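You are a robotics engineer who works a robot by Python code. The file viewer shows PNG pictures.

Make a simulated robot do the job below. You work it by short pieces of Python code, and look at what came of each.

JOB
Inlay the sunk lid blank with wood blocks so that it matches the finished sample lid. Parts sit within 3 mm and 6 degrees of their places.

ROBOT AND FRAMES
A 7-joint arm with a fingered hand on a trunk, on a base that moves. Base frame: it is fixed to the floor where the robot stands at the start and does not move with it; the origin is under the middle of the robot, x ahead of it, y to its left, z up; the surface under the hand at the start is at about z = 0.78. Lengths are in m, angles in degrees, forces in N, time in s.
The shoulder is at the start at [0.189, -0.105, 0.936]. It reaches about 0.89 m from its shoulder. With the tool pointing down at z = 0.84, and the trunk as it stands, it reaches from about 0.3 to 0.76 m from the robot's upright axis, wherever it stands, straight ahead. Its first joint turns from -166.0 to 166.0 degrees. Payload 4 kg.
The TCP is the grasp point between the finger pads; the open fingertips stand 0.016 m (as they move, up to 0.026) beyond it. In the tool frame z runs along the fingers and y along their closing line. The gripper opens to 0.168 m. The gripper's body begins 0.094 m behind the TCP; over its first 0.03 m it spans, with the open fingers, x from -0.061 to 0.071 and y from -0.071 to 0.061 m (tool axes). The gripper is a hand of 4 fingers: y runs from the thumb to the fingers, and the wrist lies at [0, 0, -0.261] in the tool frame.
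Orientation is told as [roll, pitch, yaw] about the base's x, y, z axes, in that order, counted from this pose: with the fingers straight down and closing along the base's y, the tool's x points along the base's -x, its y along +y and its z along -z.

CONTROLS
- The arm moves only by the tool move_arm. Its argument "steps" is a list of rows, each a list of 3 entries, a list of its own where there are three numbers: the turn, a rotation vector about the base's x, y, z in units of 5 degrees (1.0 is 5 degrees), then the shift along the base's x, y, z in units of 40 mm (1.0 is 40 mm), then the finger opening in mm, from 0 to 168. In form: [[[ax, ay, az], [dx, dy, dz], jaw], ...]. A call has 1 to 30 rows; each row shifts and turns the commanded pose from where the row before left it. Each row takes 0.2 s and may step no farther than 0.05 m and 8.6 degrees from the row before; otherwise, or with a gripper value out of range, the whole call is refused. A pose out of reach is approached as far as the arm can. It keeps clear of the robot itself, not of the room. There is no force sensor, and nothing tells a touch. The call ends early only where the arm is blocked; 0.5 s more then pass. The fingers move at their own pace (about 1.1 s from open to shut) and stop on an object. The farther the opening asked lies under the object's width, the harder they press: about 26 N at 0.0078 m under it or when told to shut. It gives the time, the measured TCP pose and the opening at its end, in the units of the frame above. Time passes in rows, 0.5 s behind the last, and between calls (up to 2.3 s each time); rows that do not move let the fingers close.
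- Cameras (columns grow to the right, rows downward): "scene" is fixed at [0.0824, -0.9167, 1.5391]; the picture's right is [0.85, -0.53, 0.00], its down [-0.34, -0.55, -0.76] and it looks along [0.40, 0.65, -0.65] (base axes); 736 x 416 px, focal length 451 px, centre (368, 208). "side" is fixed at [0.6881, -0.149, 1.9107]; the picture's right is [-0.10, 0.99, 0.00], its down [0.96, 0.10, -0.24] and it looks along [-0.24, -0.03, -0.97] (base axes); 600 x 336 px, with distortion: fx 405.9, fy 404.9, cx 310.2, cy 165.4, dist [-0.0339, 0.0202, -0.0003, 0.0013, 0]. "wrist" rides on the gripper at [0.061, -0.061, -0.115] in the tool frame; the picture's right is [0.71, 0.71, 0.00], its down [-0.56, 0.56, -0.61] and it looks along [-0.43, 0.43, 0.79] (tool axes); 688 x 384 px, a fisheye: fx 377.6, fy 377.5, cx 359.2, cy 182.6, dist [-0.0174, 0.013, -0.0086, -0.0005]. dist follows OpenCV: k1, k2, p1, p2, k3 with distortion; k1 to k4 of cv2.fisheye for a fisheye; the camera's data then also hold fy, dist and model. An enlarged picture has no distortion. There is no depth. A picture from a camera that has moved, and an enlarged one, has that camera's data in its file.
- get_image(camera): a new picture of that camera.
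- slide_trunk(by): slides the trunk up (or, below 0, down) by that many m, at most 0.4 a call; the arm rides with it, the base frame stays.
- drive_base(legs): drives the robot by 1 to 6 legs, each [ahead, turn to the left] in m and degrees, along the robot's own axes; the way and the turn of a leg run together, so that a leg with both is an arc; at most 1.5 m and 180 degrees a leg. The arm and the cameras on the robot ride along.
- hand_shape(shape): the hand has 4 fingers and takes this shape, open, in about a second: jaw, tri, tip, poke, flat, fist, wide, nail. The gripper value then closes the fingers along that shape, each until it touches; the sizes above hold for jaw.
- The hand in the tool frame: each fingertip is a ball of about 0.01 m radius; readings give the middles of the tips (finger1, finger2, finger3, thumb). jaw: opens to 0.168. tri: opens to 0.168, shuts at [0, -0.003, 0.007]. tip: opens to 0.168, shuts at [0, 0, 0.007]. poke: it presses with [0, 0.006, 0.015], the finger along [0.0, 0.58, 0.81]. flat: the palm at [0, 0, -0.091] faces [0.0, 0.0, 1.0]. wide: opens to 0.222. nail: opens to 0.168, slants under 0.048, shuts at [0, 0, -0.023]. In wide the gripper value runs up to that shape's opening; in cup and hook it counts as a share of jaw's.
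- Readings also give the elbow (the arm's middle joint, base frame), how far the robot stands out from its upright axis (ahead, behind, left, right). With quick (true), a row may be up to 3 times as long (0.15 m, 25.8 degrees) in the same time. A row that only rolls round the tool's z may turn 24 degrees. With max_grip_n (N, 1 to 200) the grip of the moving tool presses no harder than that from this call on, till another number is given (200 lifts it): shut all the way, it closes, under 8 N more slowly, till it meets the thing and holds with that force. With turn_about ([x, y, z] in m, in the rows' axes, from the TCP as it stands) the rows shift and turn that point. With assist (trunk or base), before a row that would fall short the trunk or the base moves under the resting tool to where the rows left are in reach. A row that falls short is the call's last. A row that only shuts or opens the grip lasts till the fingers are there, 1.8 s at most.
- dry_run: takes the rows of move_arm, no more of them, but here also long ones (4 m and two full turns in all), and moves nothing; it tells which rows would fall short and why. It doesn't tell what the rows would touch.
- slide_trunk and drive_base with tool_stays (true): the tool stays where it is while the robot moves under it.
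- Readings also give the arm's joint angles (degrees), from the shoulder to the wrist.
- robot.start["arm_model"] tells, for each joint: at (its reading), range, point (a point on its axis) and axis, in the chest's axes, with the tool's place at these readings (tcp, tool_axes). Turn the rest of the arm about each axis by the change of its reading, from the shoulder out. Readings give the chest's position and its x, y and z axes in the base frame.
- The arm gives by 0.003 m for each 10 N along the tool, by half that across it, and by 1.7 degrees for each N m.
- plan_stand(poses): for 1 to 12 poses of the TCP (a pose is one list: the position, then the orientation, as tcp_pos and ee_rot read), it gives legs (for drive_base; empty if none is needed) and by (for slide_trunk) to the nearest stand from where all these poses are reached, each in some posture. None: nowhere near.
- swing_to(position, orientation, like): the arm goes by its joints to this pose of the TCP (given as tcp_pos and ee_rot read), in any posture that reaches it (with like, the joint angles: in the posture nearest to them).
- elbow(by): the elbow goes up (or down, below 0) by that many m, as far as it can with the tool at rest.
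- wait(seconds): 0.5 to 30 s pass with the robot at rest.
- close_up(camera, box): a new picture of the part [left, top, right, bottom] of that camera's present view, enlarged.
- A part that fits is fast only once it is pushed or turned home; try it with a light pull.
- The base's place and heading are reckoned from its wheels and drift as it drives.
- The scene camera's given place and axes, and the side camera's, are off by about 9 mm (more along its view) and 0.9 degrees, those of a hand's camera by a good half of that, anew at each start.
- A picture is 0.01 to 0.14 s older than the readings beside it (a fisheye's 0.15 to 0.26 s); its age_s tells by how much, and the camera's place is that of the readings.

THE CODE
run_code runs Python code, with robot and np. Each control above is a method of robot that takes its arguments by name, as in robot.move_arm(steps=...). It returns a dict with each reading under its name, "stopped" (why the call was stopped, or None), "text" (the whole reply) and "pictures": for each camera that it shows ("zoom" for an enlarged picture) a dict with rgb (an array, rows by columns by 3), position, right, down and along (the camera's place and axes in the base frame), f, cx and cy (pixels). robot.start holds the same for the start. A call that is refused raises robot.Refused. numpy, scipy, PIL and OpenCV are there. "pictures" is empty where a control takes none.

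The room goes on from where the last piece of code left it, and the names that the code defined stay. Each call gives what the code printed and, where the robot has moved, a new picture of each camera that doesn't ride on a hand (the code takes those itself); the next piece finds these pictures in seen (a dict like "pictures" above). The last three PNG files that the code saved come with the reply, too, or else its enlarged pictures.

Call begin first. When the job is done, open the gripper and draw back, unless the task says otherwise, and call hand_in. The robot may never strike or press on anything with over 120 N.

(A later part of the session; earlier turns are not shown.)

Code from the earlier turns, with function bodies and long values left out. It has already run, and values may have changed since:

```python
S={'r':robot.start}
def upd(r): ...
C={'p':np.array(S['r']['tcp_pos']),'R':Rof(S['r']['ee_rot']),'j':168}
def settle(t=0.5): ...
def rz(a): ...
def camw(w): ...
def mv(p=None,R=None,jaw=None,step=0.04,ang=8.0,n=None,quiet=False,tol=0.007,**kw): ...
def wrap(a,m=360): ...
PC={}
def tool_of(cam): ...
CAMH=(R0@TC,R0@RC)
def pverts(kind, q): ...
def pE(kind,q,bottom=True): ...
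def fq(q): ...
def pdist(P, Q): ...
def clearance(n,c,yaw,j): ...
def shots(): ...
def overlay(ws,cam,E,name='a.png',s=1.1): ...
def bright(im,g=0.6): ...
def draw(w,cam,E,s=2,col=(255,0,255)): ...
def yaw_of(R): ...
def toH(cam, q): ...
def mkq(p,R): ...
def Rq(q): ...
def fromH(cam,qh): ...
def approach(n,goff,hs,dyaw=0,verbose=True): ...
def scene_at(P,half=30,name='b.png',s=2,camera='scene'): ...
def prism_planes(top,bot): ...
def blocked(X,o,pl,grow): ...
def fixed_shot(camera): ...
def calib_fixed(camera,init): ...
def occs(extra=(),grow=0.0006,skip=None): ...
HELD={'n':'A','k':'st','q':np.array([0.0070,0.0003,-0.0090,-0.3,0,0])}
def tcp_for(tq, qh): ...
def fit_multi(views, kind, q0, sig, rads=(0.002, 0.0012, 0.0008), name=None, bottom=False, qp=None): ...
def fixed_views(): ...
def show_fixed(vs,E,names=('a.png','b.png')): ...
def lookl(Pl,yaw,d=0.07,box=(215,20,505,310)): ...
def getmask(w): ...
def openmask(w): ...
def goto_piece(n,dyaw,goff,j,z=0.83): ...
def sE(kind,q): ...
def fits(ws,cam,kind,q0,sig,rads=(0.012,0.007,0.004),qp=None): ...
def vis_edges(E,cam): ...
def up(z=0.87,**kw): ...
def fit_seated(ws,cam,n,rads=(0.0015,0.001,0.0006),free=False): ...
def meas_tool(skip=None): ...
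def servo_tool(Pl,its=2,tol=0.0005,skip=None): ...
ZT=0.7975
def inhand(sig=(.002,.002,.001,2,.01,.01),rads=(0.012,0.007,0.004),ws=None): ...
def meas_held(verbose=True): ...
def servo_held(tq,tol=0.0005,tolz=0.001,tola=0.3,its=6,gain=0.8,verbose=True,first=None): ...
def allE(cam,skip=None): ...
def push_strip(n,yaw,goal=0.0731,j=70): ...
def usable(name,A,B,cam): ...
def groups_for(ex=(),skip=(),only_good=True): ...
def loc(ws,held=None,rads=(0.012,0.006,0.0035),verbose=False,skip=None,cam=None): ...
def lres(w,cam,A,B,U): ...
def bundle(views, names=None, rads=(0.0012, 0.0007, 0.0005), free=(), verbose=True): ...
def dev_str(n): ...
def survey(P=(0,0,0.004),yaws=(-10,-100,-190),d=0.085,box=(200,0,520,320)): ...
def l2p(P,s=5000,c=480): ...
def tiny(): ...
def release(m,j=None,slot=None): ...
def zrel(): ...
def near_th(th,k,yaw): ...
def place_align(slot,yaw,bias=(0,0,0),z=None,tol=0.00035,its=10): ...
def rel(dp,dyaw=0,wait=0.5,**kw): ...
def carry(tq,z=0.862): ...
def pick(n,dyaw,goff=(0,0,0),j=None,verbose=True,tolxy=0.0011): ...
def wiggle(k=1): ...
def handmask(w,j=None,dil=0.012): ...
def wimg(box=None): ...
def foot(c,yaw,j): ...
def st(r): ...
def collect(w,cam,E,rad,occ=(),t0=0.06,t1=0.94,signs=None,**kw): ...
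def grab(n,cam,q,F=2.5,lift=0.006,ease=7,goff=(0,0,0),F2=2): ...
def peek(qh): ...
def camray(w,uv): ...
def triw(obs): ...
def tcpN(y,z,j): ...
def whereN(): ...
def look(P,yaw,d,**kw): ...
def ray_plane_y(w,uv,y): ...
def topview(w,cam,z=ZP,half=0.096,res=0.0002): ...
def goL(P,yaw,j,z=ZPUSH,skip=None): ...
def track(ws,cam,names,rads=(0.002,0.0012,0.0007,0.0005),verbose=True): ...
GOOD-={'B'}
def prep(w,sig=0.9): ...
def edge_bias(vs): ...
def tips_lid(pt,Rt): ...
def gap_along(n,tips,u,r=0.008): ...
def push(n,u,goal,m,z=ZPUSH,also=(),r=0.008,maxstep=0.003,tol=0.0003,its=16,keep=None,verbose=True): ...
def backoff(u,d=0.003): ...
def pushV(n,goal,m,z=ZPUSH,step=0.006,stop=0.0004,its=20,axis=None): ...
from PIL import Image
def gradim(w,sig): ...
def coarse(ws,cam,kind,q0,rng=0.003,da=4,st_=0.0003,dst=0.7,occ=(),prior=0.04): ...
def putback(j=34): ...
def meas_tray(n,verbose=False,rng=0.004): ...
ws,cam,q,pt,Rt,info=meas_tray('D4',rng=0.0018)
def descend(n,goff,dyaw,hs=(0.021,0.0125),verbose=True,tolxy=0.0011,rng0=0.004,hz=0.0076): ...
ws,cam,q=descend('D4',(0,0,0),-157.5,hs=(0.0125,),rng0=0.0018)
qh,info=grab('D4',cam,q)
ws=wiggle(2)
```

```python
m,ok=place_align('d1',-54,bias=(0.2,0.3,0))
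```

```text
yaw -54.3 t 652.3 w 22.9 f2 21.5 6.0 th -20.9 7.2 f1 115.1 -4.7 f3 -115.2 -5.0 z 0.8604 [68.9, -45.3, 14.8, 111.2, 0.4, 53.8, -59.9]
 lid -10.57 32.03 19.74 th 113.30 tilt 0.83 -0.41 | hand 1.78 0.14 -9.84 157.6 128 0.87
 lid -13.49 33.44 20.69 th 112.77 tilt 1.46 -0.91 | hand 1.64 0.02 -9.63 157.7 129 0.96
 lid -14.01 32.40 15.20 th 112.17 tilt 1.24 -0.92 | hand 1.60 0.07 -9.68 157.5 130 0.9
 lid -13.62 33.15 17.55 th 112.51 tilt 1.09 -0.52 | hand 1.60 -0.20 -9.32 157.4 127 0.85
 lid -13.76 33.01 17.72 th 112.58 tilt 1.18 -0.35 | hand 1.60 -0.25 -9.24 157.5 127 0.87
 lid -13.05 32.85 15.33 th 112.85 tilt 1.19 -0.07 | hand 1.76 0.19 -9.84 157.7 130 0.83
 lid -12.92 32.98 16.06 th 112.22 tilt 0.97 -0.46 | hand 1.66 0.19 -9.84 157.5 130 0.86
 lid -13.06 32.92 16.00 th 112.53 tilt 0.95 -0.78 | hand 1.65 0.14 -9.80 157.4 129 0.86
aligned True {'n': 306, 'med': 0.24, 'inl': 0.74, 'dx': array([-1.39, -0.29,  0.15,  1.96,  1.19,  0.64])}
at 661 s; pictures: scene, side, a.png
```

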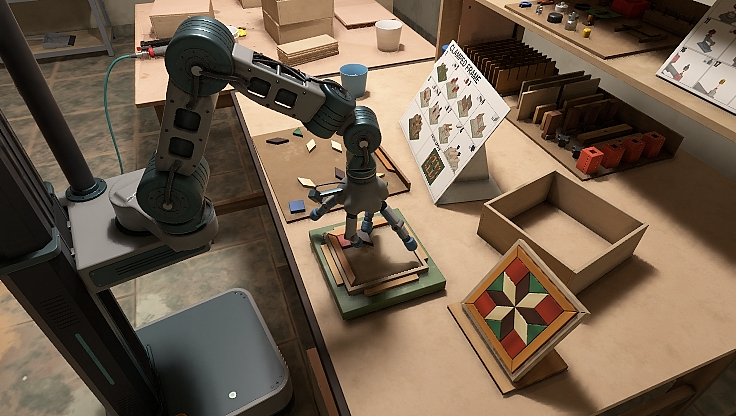

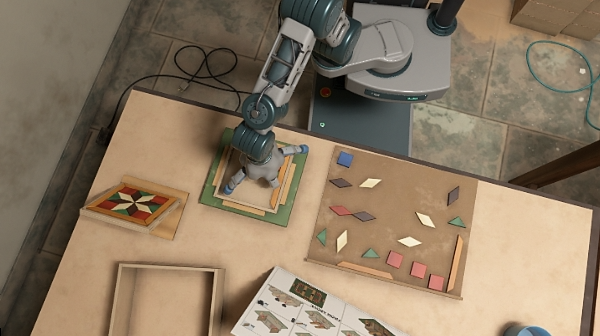

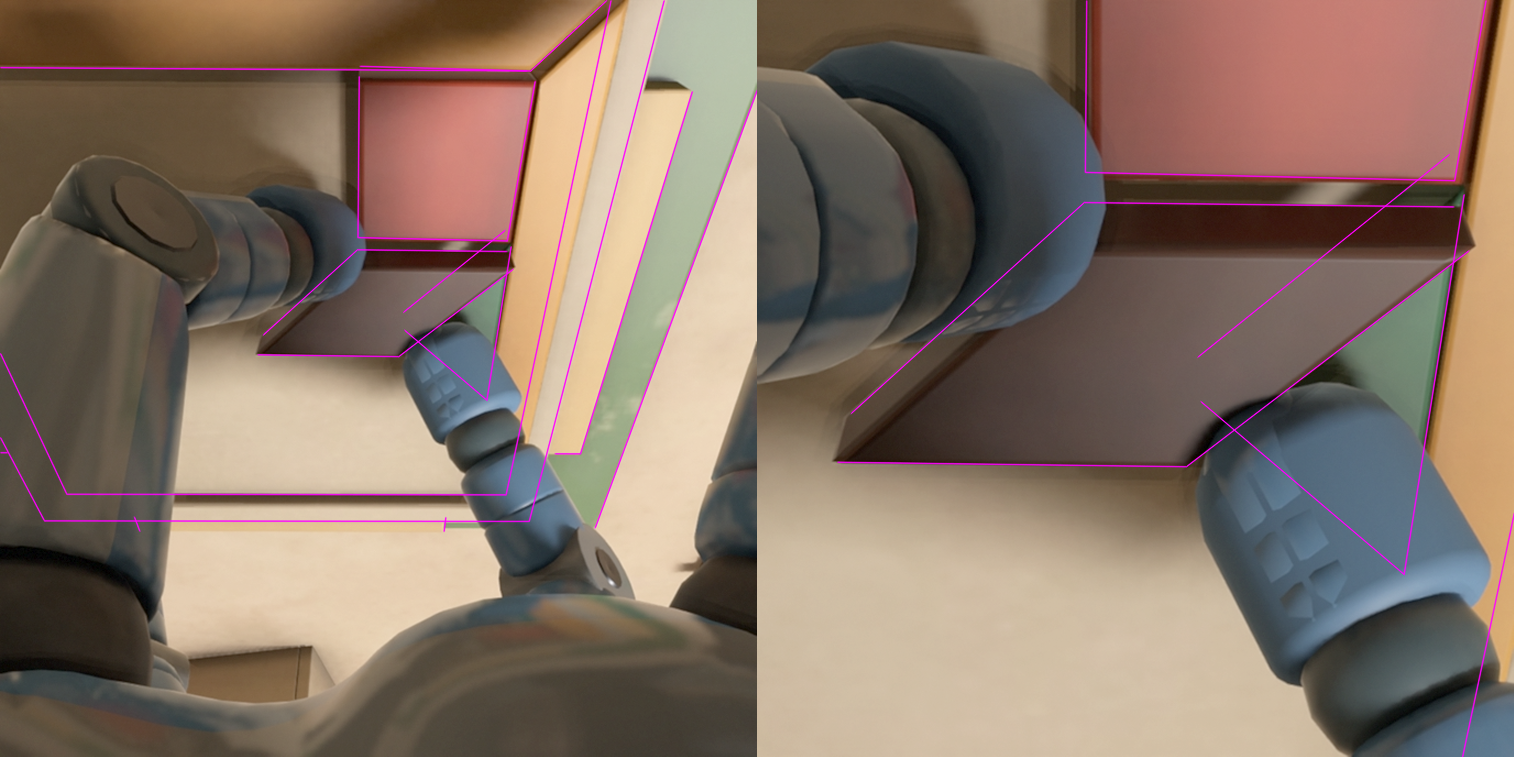

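```python
ws2,cam2=release(m,slot='d1')
```

```text
D4 -14.02 32.68 4.00 th 110.38 tilt 0.00 0.00 n 137 med 0.12 inl 1.00 | off -0.50 0.03 (0.50) -2.12 deg
 release shift in hand axes -0.50 -0.92, -2.15 deg; fall 12.0; cam moved [-0.02  0.03 -0.18]
at 663 s; pictures: scene, side, b.png
```

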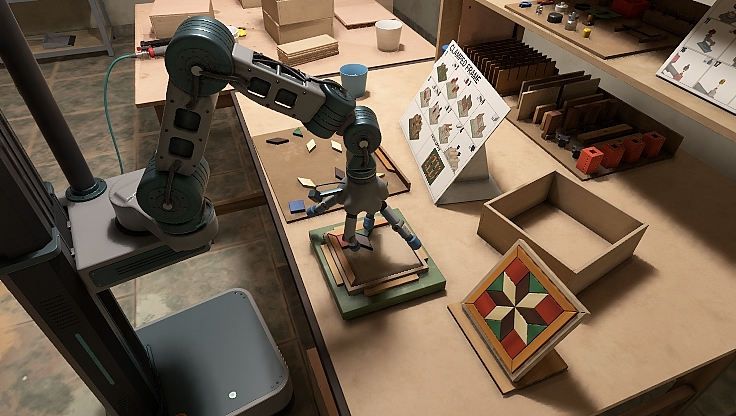

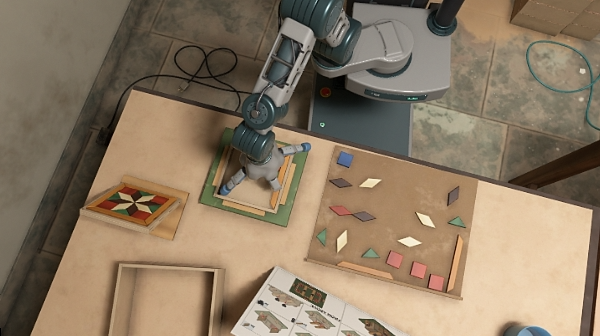

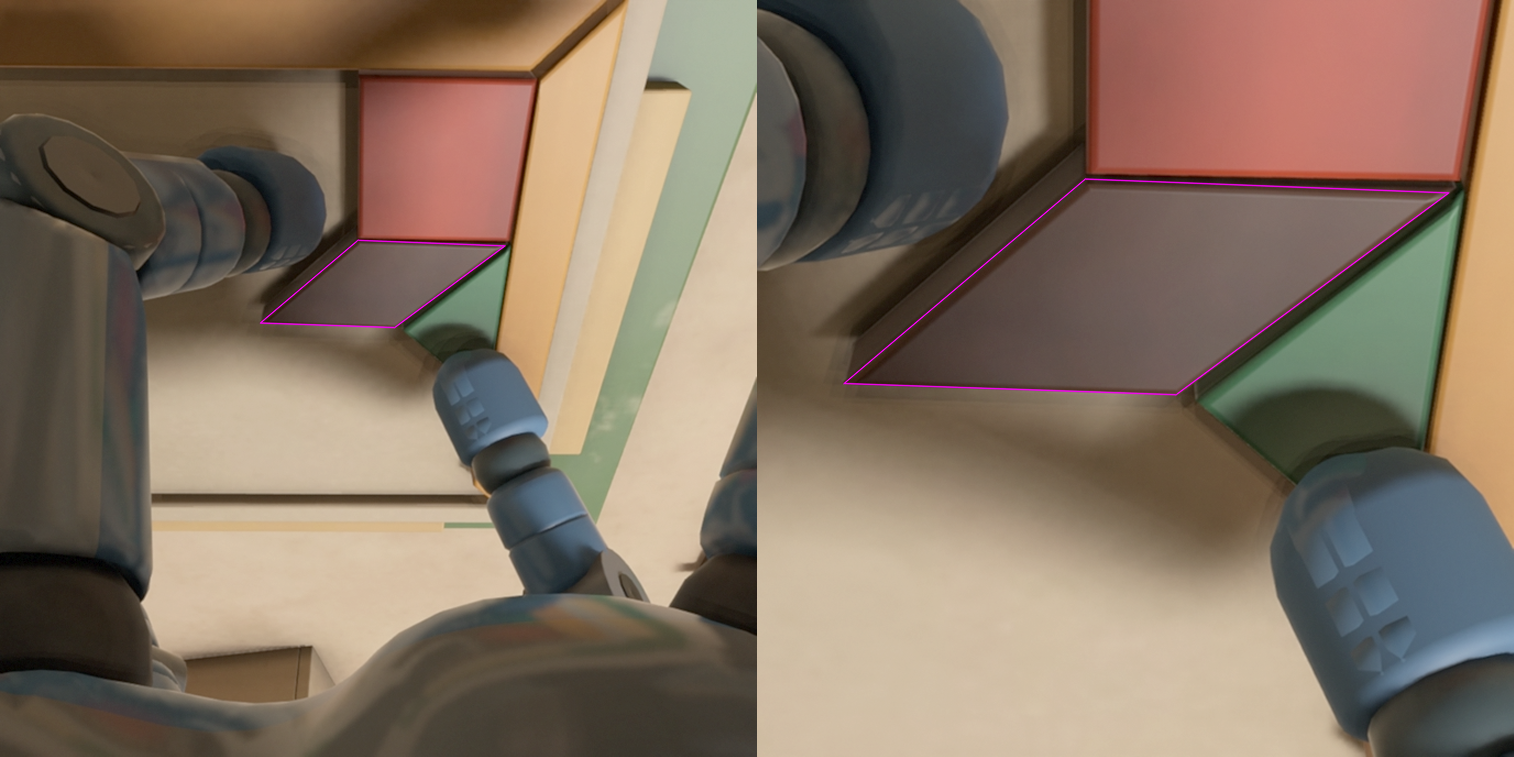

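```python
GOOD.add('D4'); up(0.87)
print(clearance('Ds',PC['Ds'][1][:2],PC['Ds'][1][2],24))
goto_piece('Ds',0,(0,0,0),24)
ws,cam,q=descend('Ds',(0,0,0),0); overlay(ws,cam,vis_edges(sE('st',q),cam),'b.png'); qh,info=grab('Ds',cam,q)
ws=wiggle(2)
```

```text
[(np.float64(30.8), 'S4'), (np.float64(45.7), 'S3'), (np.float64(71.5), 'C3')]
clear [(np.float64(30.8), 'S4'), (np.float64(45.7), 'S3'), (np.float64(71.5), 'C3')] yaw -11.3
 tool in piece [ 2.24  1.45 30.19] 0.35 z 0.8275 cmderr [ 0.6  0.7 -2.5] jump [-1.9 -0.2  0.2] 156 0.88
 tool in piece [ 0.74  0.92 21.19] -0.16 z 0.8189 cmderr [ 0.4  0.5 -1.9] jump [-0.4 -0.7 -0.1] 162 0.94
 tool in piece [ 0.05 -0.9  12.4 ] -0.14 z 0.8094 cmderr [-0.  -0.2 -2.7] jump [-0.   0.5  0. ] 171 0.99
 tool in piece [ 0.22 -0.02  9.21] 0.26 z 0.8071 cmderr [ 0.1  0.4 -0.2] jump [-0.2  0.2  0. ] 169 0.99
 tool in piece [ 0.18 -0.8   9.04] 0.2 z 0.8064 cmderr [0.7 0.3 0.3] jump [0.8 0.7 0.2] 172 0.99
 shut t 673.7 w 9.5 f2 16.7 8.0 th -15.2 7.4 f1 124.0 -12.9 f3 -124.1 -13.2 z 0.8071
 ease t 676.3 w 9.5 f2 16.3 7.6 th -12.9 6.5 f1 119.3 -8.1 f3 -114.2 -5.3 z 0.8069
 lift t 677.5 w 8.4 f2 12.0 5.9 th -11.7 6.0 f1 119.3 -8.1 f3 -115.8 -5.6 z 0.8117
 in hand -2.89 -0.86 -15.33 th -1.95 tilt 8.54 -6.19 {'n': 87, 'med': 0.56, 'inl': 0.59}
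Traceback (most recent call last):
  File "code86", line 4, in <module>
    ws,cam,q=descend('Ds',(0,0,0),0); overlay(ws,cam,vis_edges(sE('st',q),cam),'b.png'); qh,info=grab('Ds',cam,q)
                                                                                                 ~~~~^^^^^^^^^^^^
  File "code53", line 16, in grab
    if info['inl']<0.6 or info['n']<20 or qh[2]<-0.0104: raise RuntimeError('grip doubtful')
                                                         ^^^^^^^^^^^^^^^^^^^^^^^^^^^^^^^^^^^
RuntimeError: grip doubtful
at 678 s; pictures: scene, side, b.png, a.png
```

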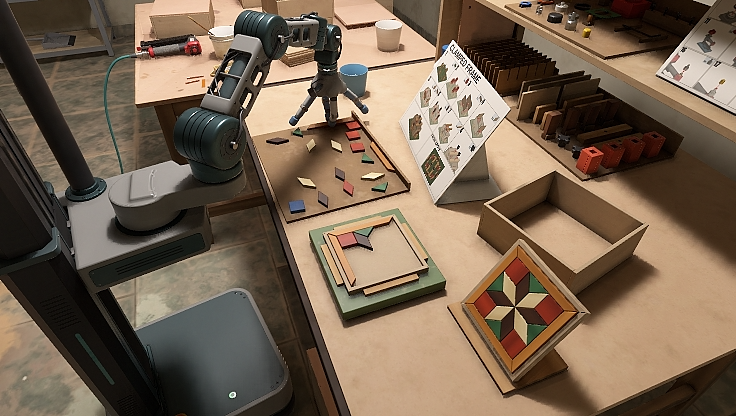

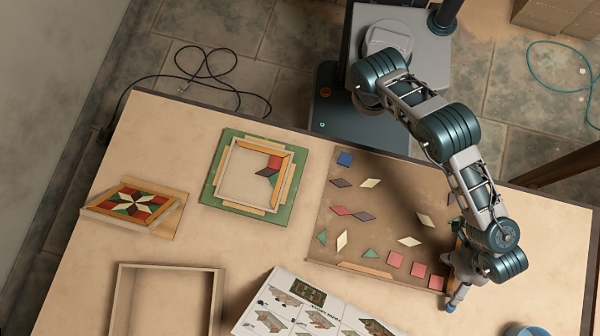

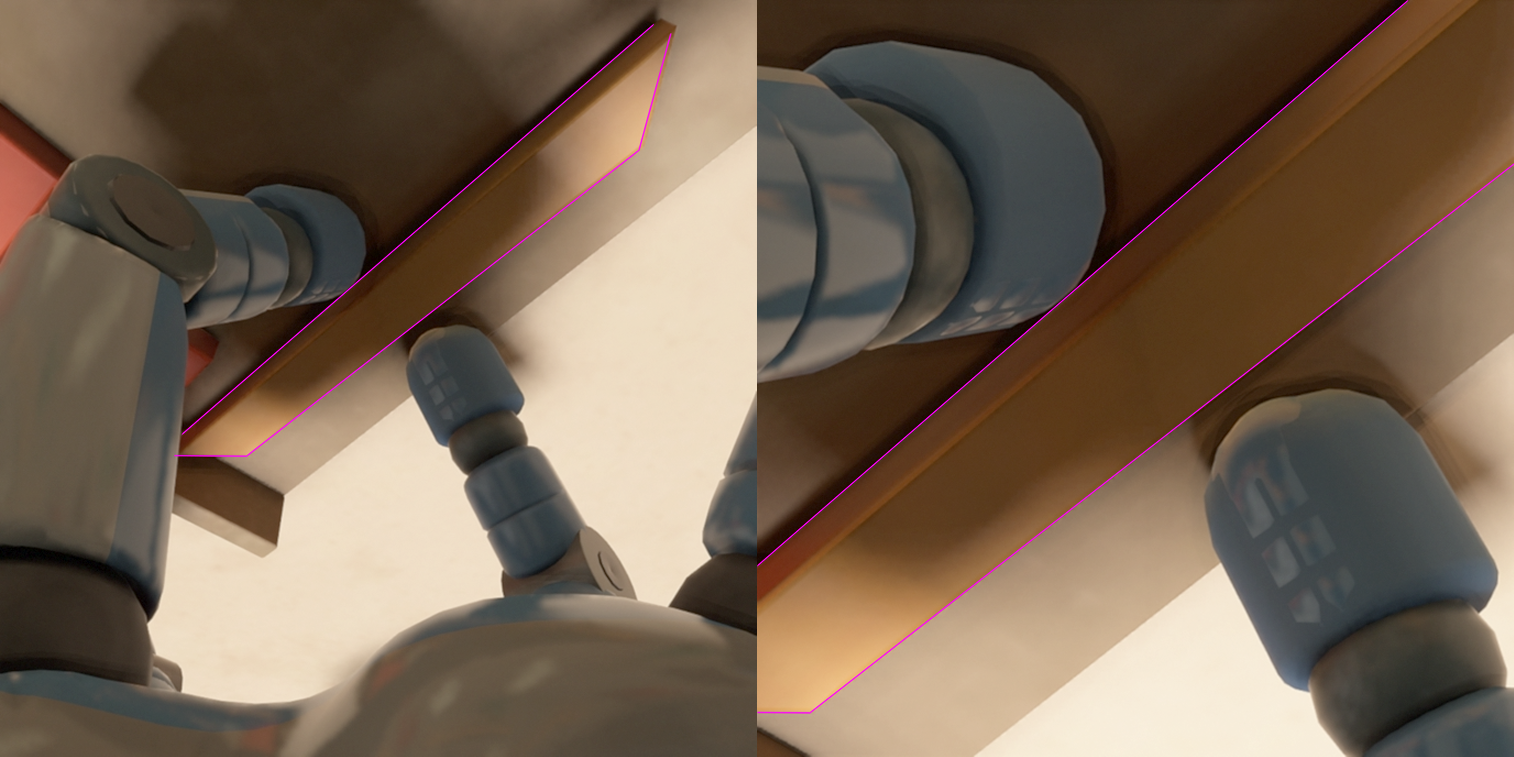

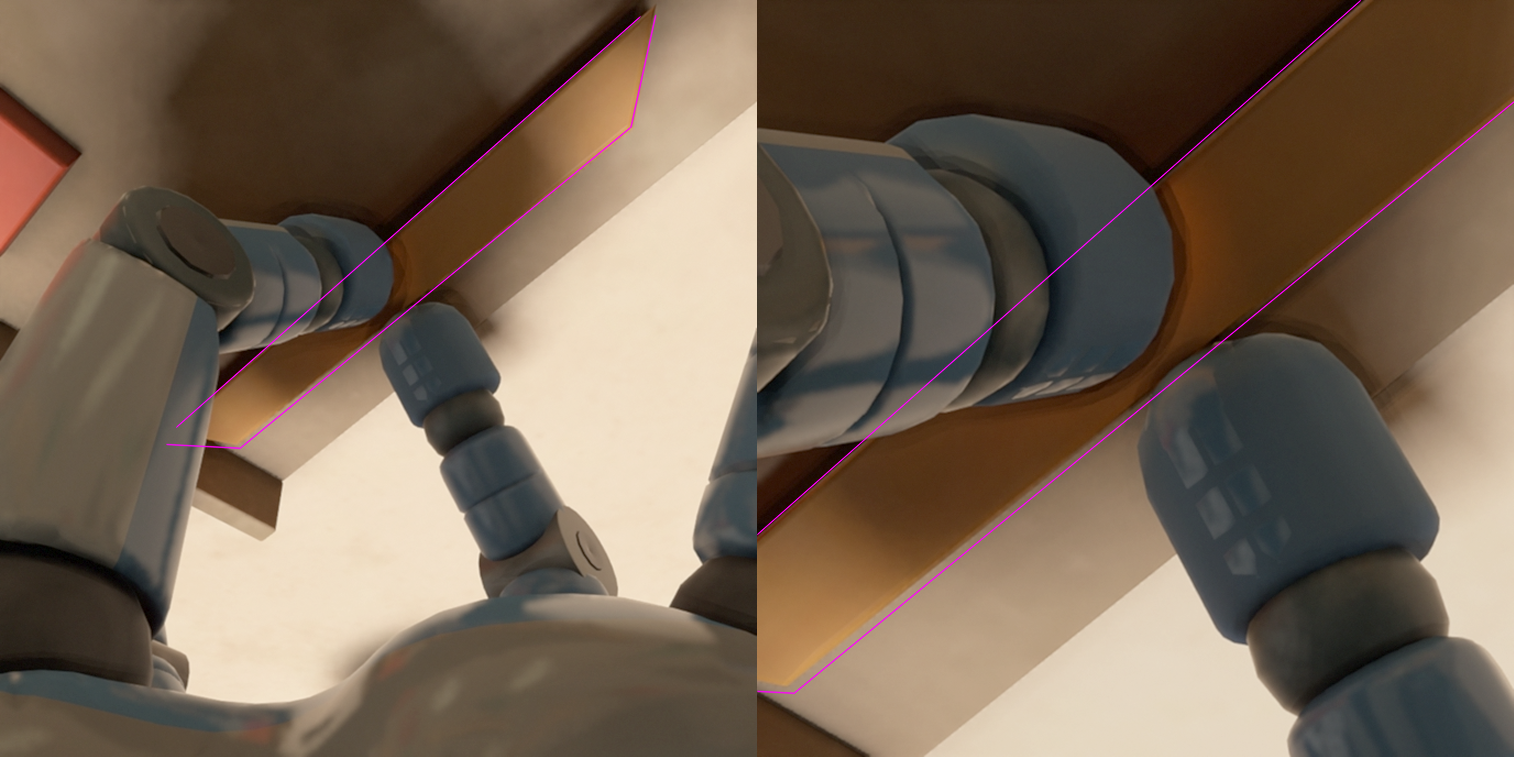

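```python
a=robot.close_up(camera='scene',box=[290,90,380,150])['pictures']['zoom']['rgb']
r=mv(jaw=24,n=1,quiet=True); settle(); HELD.clear(); print(st(S['r']))
b=robot.close_up(camera='scene',box=[290,90,380,150])['pictures']['zoom']['rgb']
Image.fromarray(np.concatenate([a,b],1)).save('b.png')
ws,cam,q,pt,Rt,info=meas_tray('Ds'); print(fq(q),info,pt,(rz(q[3]).T@(pt-q[:3])*1000).round(2)); overlay(ws,cam,vis_edges(sE('st',q),cam))
```

```text
t 679.0 w 24.1 f2 21.2 7.3 th -22.4 6.7 f1 123.7 -11.5 f3 -124.1 -12.2 z 0.8119
634.53 234.89 798.00 th -11.10 tilt -0.00 -0.00 {'n': 171, 'med': 0.16, 'inl': 1.0} [0.63589143 0.23360066 0.81169181] [ 1.59 -1.01 13.69]
at 679 s; pictures: scene, side, b.png, a.png
```

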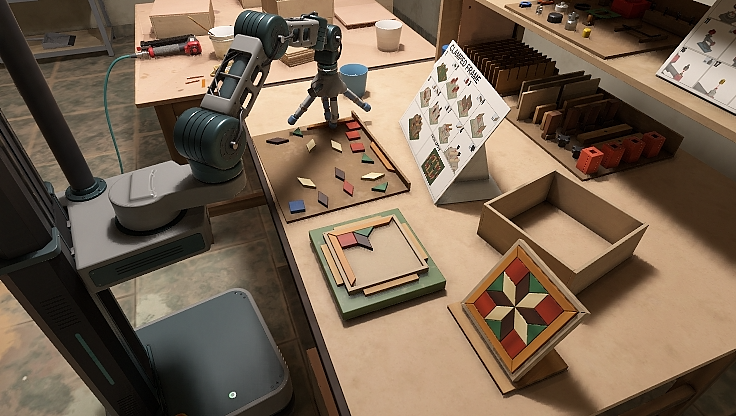

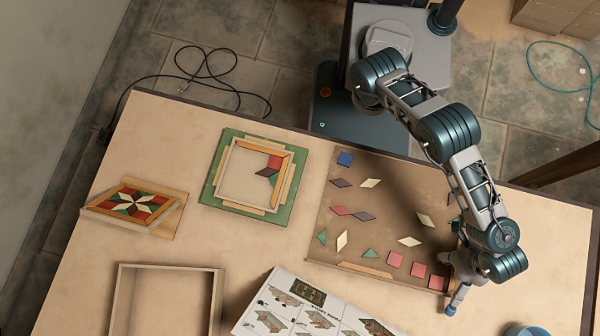

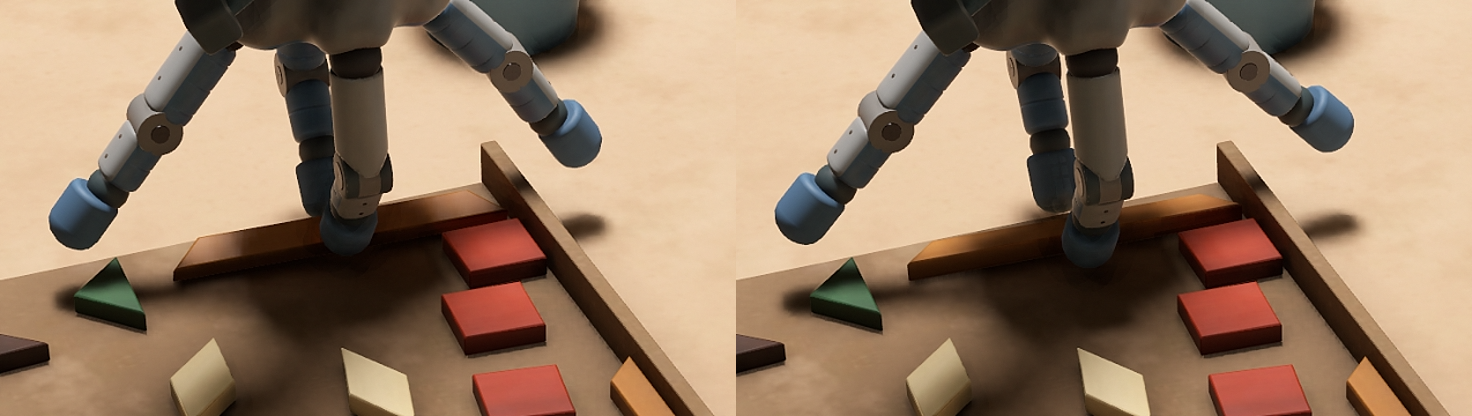

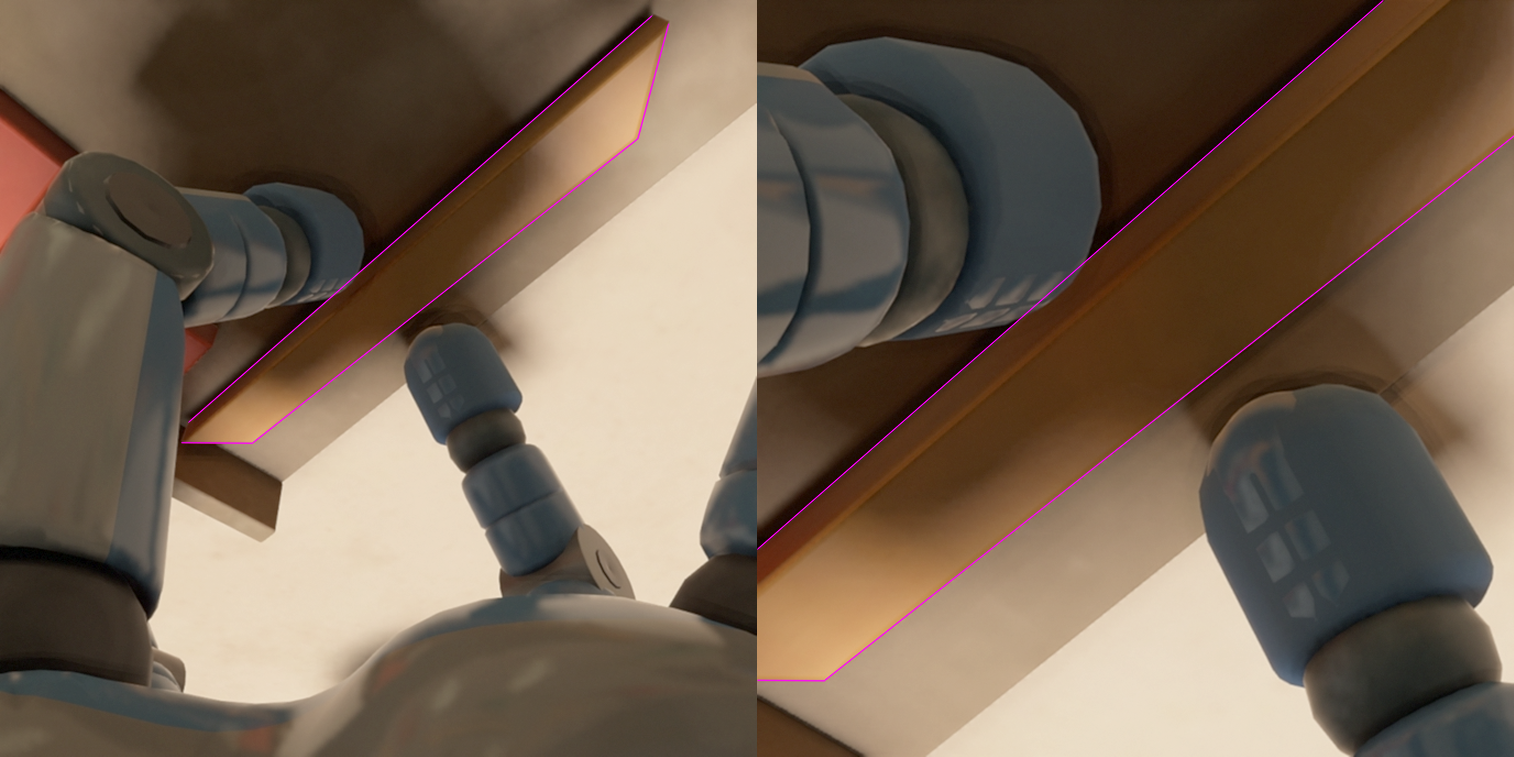

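```python
PC['Ds'][1]=np.array([q[0],q[1],q[3]])
ws,cam,q=descend('Ds',(0,0,0),0,hs=(0.0125,),rng0=0.0018,tolxy=0.0008,hz=0.0072)
HELD.clear(); HELD.update(n='Ds',k='st',q=toH(cam,q)); print(fq(HELD['q']),st(S['r']))
r=mv(jaw=0,n=1,quiet=True,max_grip_n=2); print(' shut',st(r)); settle(1.0); print(st(S['r']))
ws,qh,info=inhand(); print(fq(qh),info); overlay(ws,CAMH,vis_edges(sE('st',qh),CAMH))
```

```text
tool in piece [ 1.59 -1.   13.68] 0.24 z 0.8117 cmderr [-0.   1.2 -3. ] jump [-0. -0.  0.] 171 1.0
 tool in piece [ 0.1   0.1  13.32] -0.26 z 0.8116 cmderr [ 1.3  2.1 -1.9] jump [ 1.6  0.4 -0. ] 169 0.98
 tool in piece [-0.15 -0.45  8.97] 0.21 z 0.8068 cmderr [ 0.4  1.4 -0.6] jump [-0.6 -0.3 -0. ] 169 0.99
0.15 0.46 -8.97 th -0.21 tilt 0.10 0.04 t 681.2 w 25.3 f2 21.6 5.5 th -20.3 5.8 f1 123.7 -11.5 f3 -124.1 -12.2 z 0.8062
 shut t 682.0 w 9.8 f2 17.1 6.9 th -14.6 6.9 f1 123.7 -11.5 f3 -124.1 -12.2 z 0.8071
t 683.0 w 12.8 f2 16.0 5.8 th -14.6 6.9 f1 117.4 -6.8 f3 -119.0 -7.9 z 0.8062
0.34 0.89 -8.76 th -0.00 tilt -0.22 0.57 {'n': 137, 'med': 0.12, 'inl': 0.99}
at 683 s; pictures: scene, side, a.png
```

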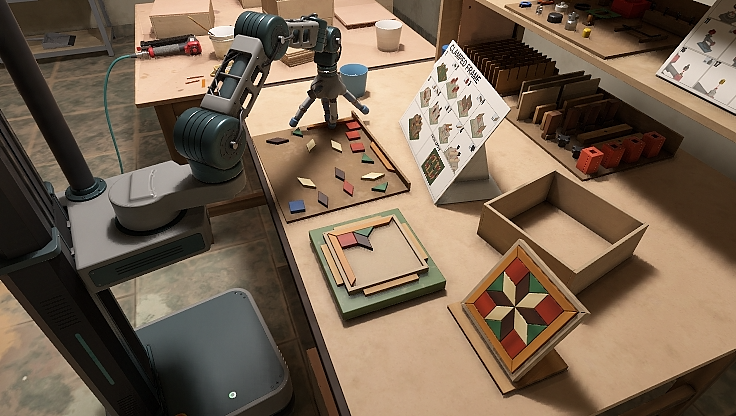

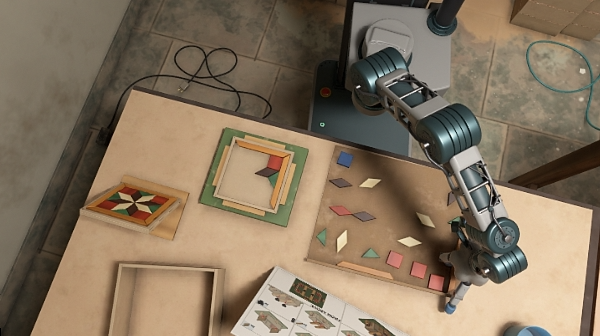

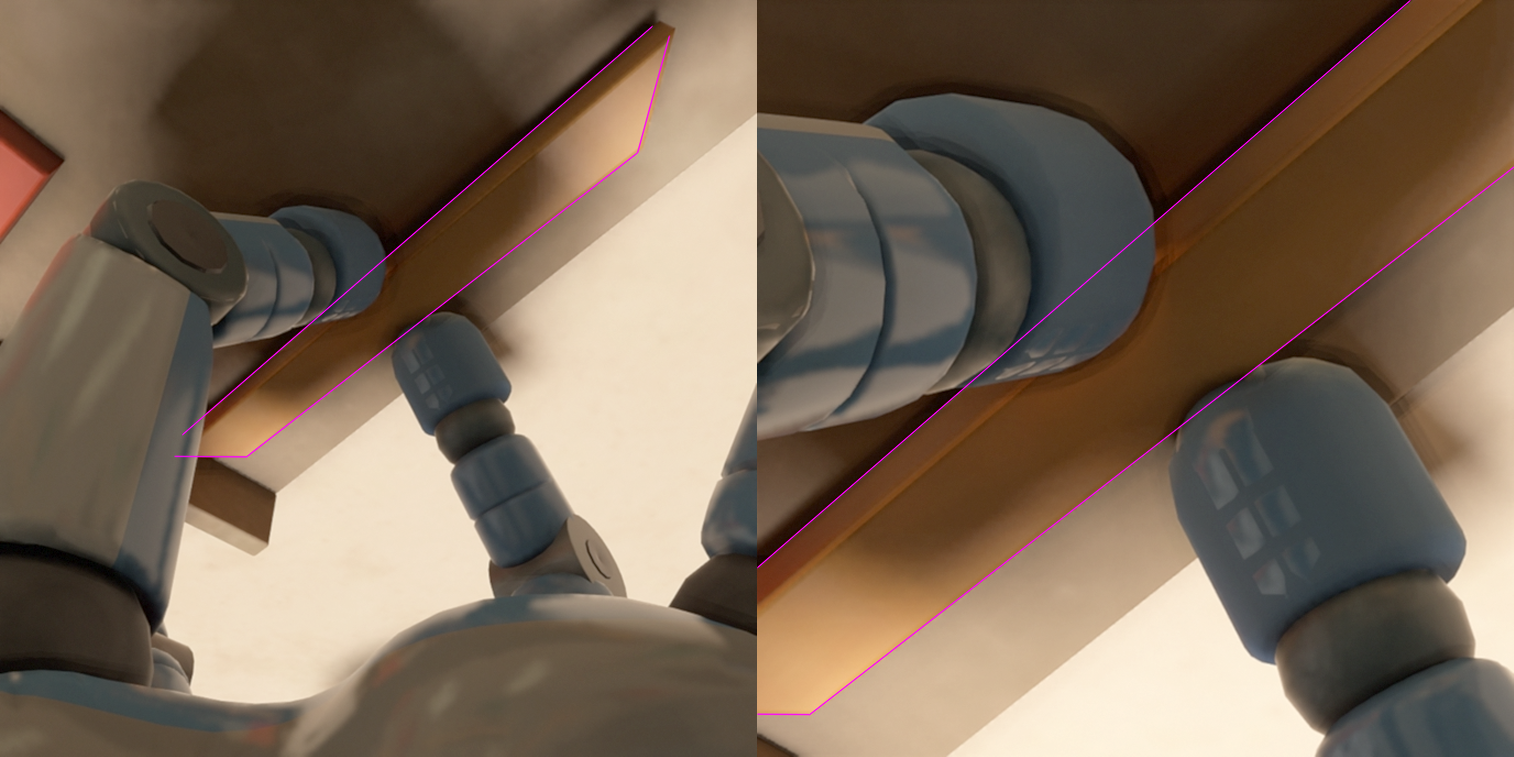

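```python
HELD['q']=qh
r=mv(C['p']+[0,0,0.0014],n=7,quiet=True); ws,qh,info=inhand(); HELD['q']=qh; print(st(r),fq(qh),info)
r=mv(C['p']+[0,0,0.0012],n=4,quiet=True); ws,qh,info=inhand(); HELD['q']=qh; print(st(r),fq(qh),info)
r=rel([0,0,0.006],step=0.002); ws,qh,info=inhand(); HELD['q']=qh; print(st(r),fq(qh),info)
ws=wiggle(2); overlay(ws,CAMH,vis_edges(sE('st',HELD['q']),CAMH))
```

```text
t 684.4 w 12.8 f2 17.8 6.0 th -15.0 6.1 f1 115.2 -6.2 f3 -119.0 -7.9 z 0.8071 0.35 1.04 -8.83 th -0.07 tilt -0.50 0.48 {'n': 142, 'med': 0.13, 'inl': 1.0}
t 685.5 w 12.7 f2 17.8 6.0 th -14.8 6.9 f1 116.3 -7.5 f3 -119.0 -7.9 z 0.8090 0.39 0.98 -8.96 th -0.07 tilt -0.56 0.54 {'n': 140, 'med': 0.15, 'inl': 0.99}
t 687.0 w 12.7 f2 17.8 6.0 th -14.8 6.9 f1 118.8 -7.9 f3 -119.0 -7.9 z 0.8137 -0.69 0.77 -8.61 th -0.37 tilt -0.00 -0.05 {'n': 141, 'med': 0.23, 'inl': 0.98}
t 690.9 w 0.0 f2 9.0 7.5 th -5.5 7.0 f1 115.7 -6.2 f3 -119.0 -7.9 z 0.8149 4.53 3.61 -13.84 th -0.34 tilt 0.26 0.23 {'n': 56, 'med': 0.36, 'inl': 0.66}
t 694.8 w 0.0 f2 9.0 7.5 th -5.5 7.0 f1 115.7 -6.2 f3 -119.0 -7.9 z 0.8142 5.78 4.49 -15.92 th -0.68 tilt 0.56 -0.33 {'n': 46, 'med': 0.46, 'inl': 0.7}
at 695 s; pictures: scene, side, a.png
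```

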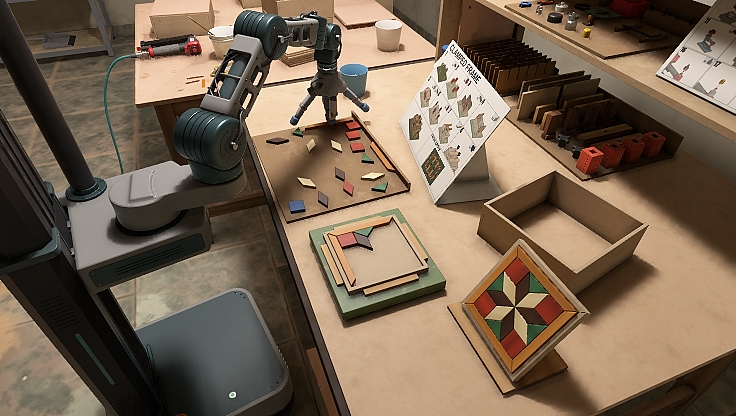

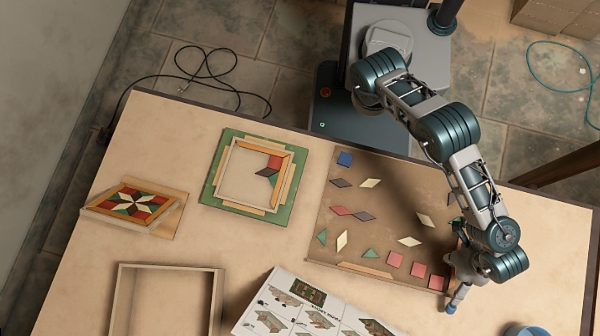

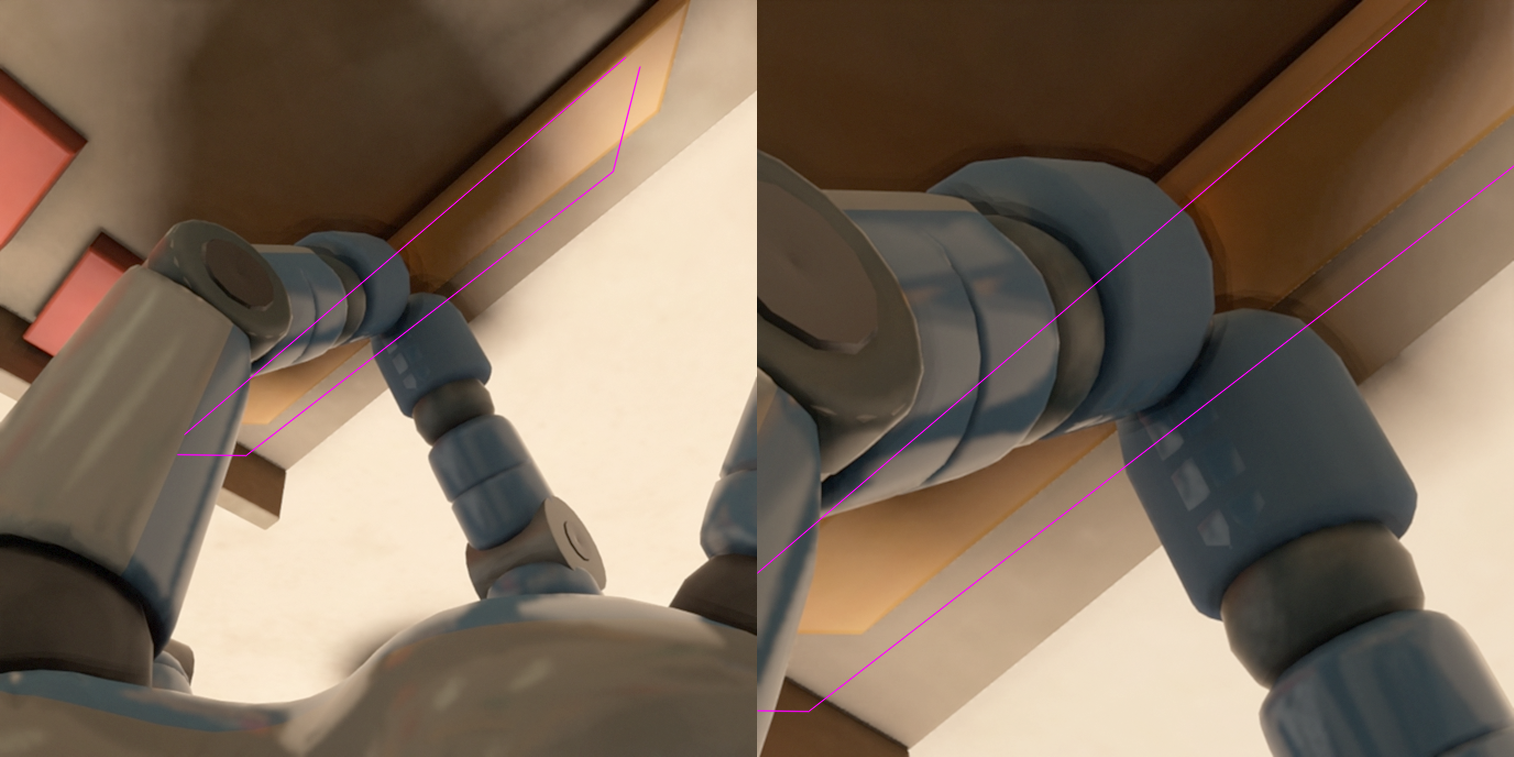

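```python
HELD.clear(); rel([0,0,0.005],step=0.003); mv(jaw=24,n=1,quiet=True); settle()
PC['Ds'][1][0]-=0.006
ws=shots(); cam=camw(ws[0]); p=PC['Ds'][1]
q,sc=coarse(ws,cam,'st',[p[0],p[1],ZT,p[2],0,0],rng=0.008,da=2,st_=0.0005,dst=0.3)
PC['Ds'][1]=np.array([q[0],q[1],q[3]])
ws,cam,q,pt,Rt,info=meas_tray('Ds',rng=0.0018); print(fq(q),info,pt); overlay(ws,cam,vis_edges(sE('st',q),cam))
```

```text
629.64 235.65 797.30 th -11.13 tilt -0.00 0.00 {'n': 165, 'med': 0.28, 'inl': 0.95} [0.63621953 0.23316364 0.81842138]
at 697 s; pictures: scene, side, a.png
```

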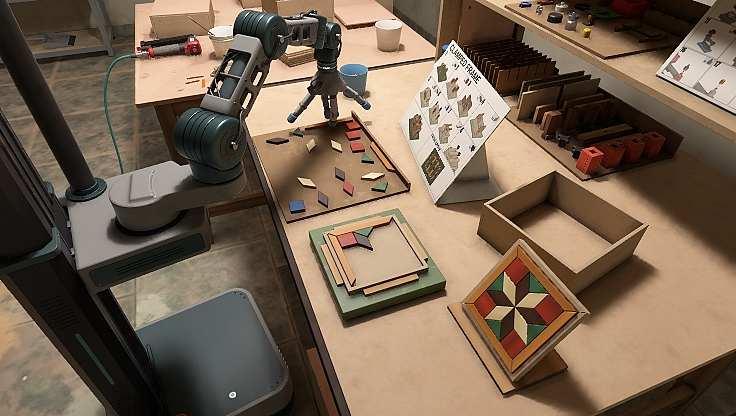

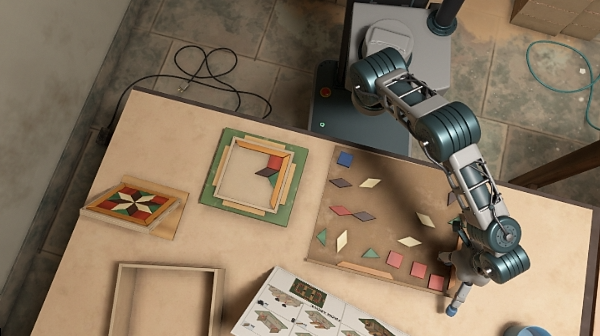

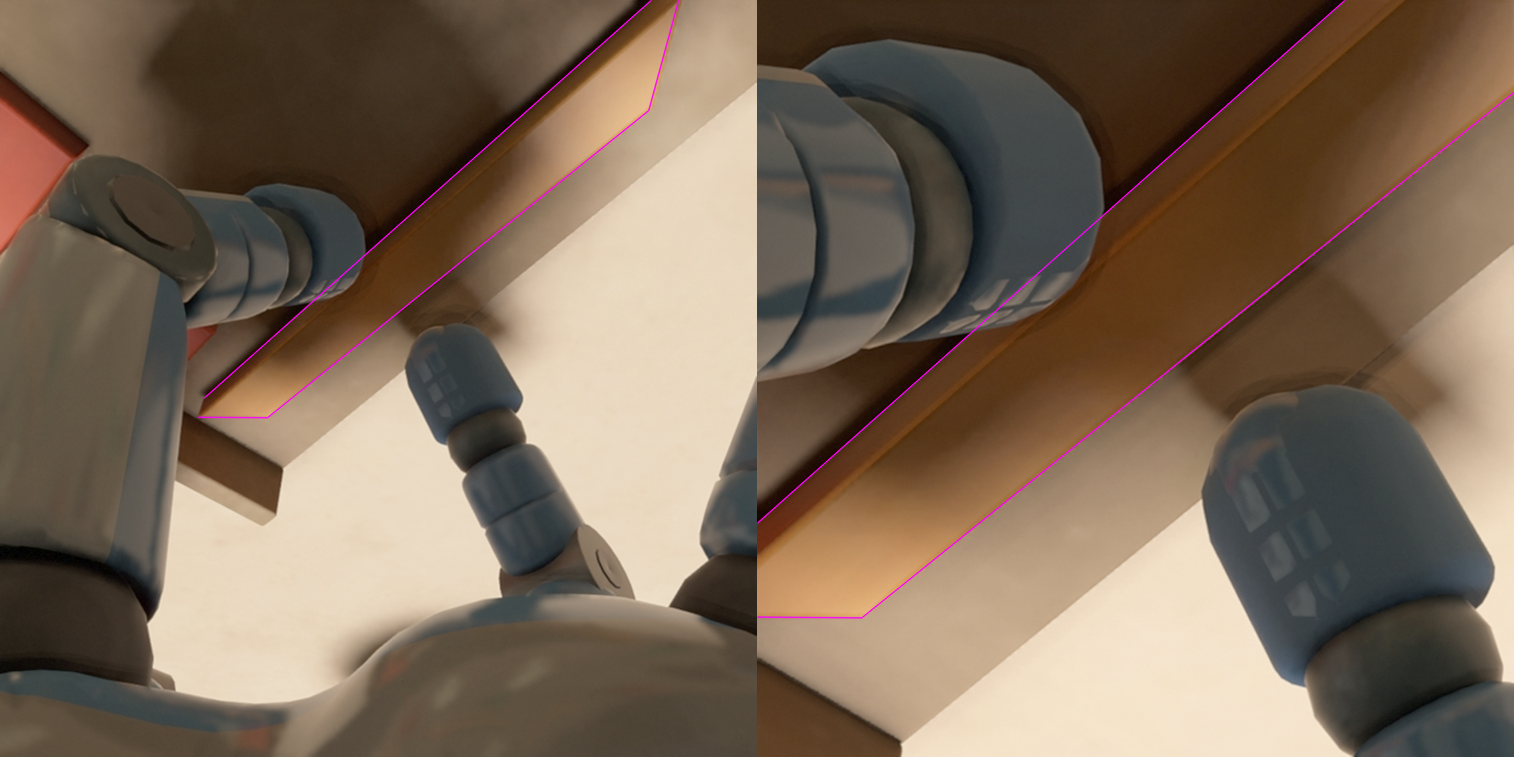

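```python
def grab(n,cam,q,F=2,lift=0.006,goff=(0,0,0),F2=None):
    HELD.clear(); HELD.update(n=n,k=PC[n][0],q=toH(cam,q))
    r=mv(jaw=0,n=1,quiet=True,max_grip_n=F); settle(1.0); r=S['r']; print(' shut',st(r))
    f=np.array(r['fingertips']); g=rz(HELD['q'][3])@np.array(goff); HELD['q'][1]=(f[1,1]+f[3,1])/2-g[1]; HELD['q'][2]=-0.0089
    ws=shots(); best=None
    for da in (0,-2,2):
        q0=HELD['q'].copy(); q0[3]+=da; qh,info=fits(ws,CAMH,HELD['k'],q0,(.002,.002,.001,3,.015,.015),rads=(0.014,0.009,0.006,0.004))
        if best is None or info['n']*info['inl']>best[1]['n']*best[1]['inl']: best=(qh,info)
    qh,info=best; HELD['q']=qh; print('   ',fq(qh),info)
    r=mv(C['p']+[0,0,0.0014],n=7,quiet=True); r=mv(C['p']+[0,0,0.0012],n=4,quiet=True)
    ws,qh,info=inhand(); HELD['q']=qh; print(' ease',st(r),fq(qh),info)
    r=rel([0,0,lift],step=0.002,**({'max_grip_n':F2} if F2 else {})); ws,qh,info=inhand(); HELD['q']=qh; print(' lift',st(r),fq(qh),info)
    overlay(ws,CAMH,vis_edges(sE(HELD['k'],qh),CAMH))
    if info['inl']<0.6 or info['n']<20 or qh[2]<-0.0102: raise RuntimeError('grip doubtful')
    return qh,info
def wiggle(k=1,d=(-1,0)):
    for i in range(k):
        rows=([[[0,0,0],[0.1*d[0],0.1*d[1],0.02],0]]*3+[[[0,0,0],[-0.1*d[0],-0.1*d[1],-0.02],0]]*3)*3
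        r=upd(robot.move_arm(steps=rows)); ws,qh,info=inhand(); HELD['q']=qh; print(st(r),fq(qh),info)
        if info['inl']<0.6 or qh[2]<-0.0108: break
    return ws
PC['Ds'][1]=np.array([q[0],q[1],q[3]])
ws,cam,q=descend('Ds',(0,0,0),0,hs=(0.0125,),rng0=0.0018,tolxy=0.0008,hz=0.0072)
qh,info=grab('Ds',cam,q); rel([0,0,0.007],step=0.003); ws=wiggle(2,(0,-1)); overlay(ws,CAMH,vis_edges(sE('st',HELD['q']),CAMH))
```

```text
tool in piece [ 6.94 -1.17 21.12] 0.24 z 0.8184 cmderr [ 1.3 -0.1 -2.6] jump [ 0. -0.  0.] 165 0.95
 tool in piece [ 1.62  0.1  12.14] -0.27 z 0.8106 cmderr [ 1.   1.1 -1.8] jump [0.  0.6 0. ] 168 0.99
 tool in piece [ 1.72  0.22 12.18] 0.29 z 0.8111 cmderr [ 1.7  0.2 -1.6] jump [-0.3 -0.8 -0. ] 166 0.98
 tool in piece [ 0.42  0.36 12.21] -0.28 z 0.8099 cmderr [ 0.8  0.8 -3.2] jump [-0.8  0.3  0.1] 166 0.99
 tool in piece [-0.51  0.5   9.19] 0.24 z 0.8067 cmderr [ 0.1  2.1 -1.3] jump [-0.   0.8  0. ] 162 0.99
 tool in piece [-0.51  0.36  8.92] 0.22 z 0.8063 cmderr [ 0.1  2.2 -0.5] jump [0.  0.3 0. ] 168 0.99
 shut t 704.3 w 9.9 f2 15.5 6.8 th -14.9 7.6 f1 120.6 -8.8 f3 -116.1 -7.1 z 0.8066
    -0.83 -0.49 -8.76 th -0.35 tilt 0.84 0.08 {'n': 136, 'med': 0.17, 'inl': 1.0}
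 ease t 706.9 w 9.4 f2 15.5 6.8 th -14.9 7.6 f1 120.6 -8.8 f3 -116.1 -7.1 z 0.8082 -0.81 -0.30 -8.95 th -0.31 tilt 0.97 0.09 {'n': 136, 'med': 0.16, 'inl': 1.0}
 lift t 708.3 w 9.2 f2 15.5 6.8 th -14.9 7.6 f1 120.6 -8.8 f3 -116.1 -7.1 z 0.8135 -0.85 -0.19 -9.09 th -0.27 tilt 0.62 0.19 {'n': 135, 'med': 0.17, 'inl': 1.0}
t 713.9 w 9.2 f2 15.5 6.8 th -14.9 7.6 f1 120.6 -8.8 f3 -116.1 -7.1 z 0.8206 -0.87 -0.13 -9.22 th -0.34 tilt 0.55 0.02 {'n': 135, 'med': 0.18, 'inl': 0.98}
t 717.8 w 9.2 f2 15.5 6.8 th -14.9 7.6 f1 120.6 -8.8 f3 -116.1 -7.1 z 0.8203 -0.87 -0.10 -9.27 th -0.36 tilt 0.40 -0.02 {'n': 135, 'med': 0.17, 'inl': 0.98}
at 718 s; pictures: scene, side, a.png
```

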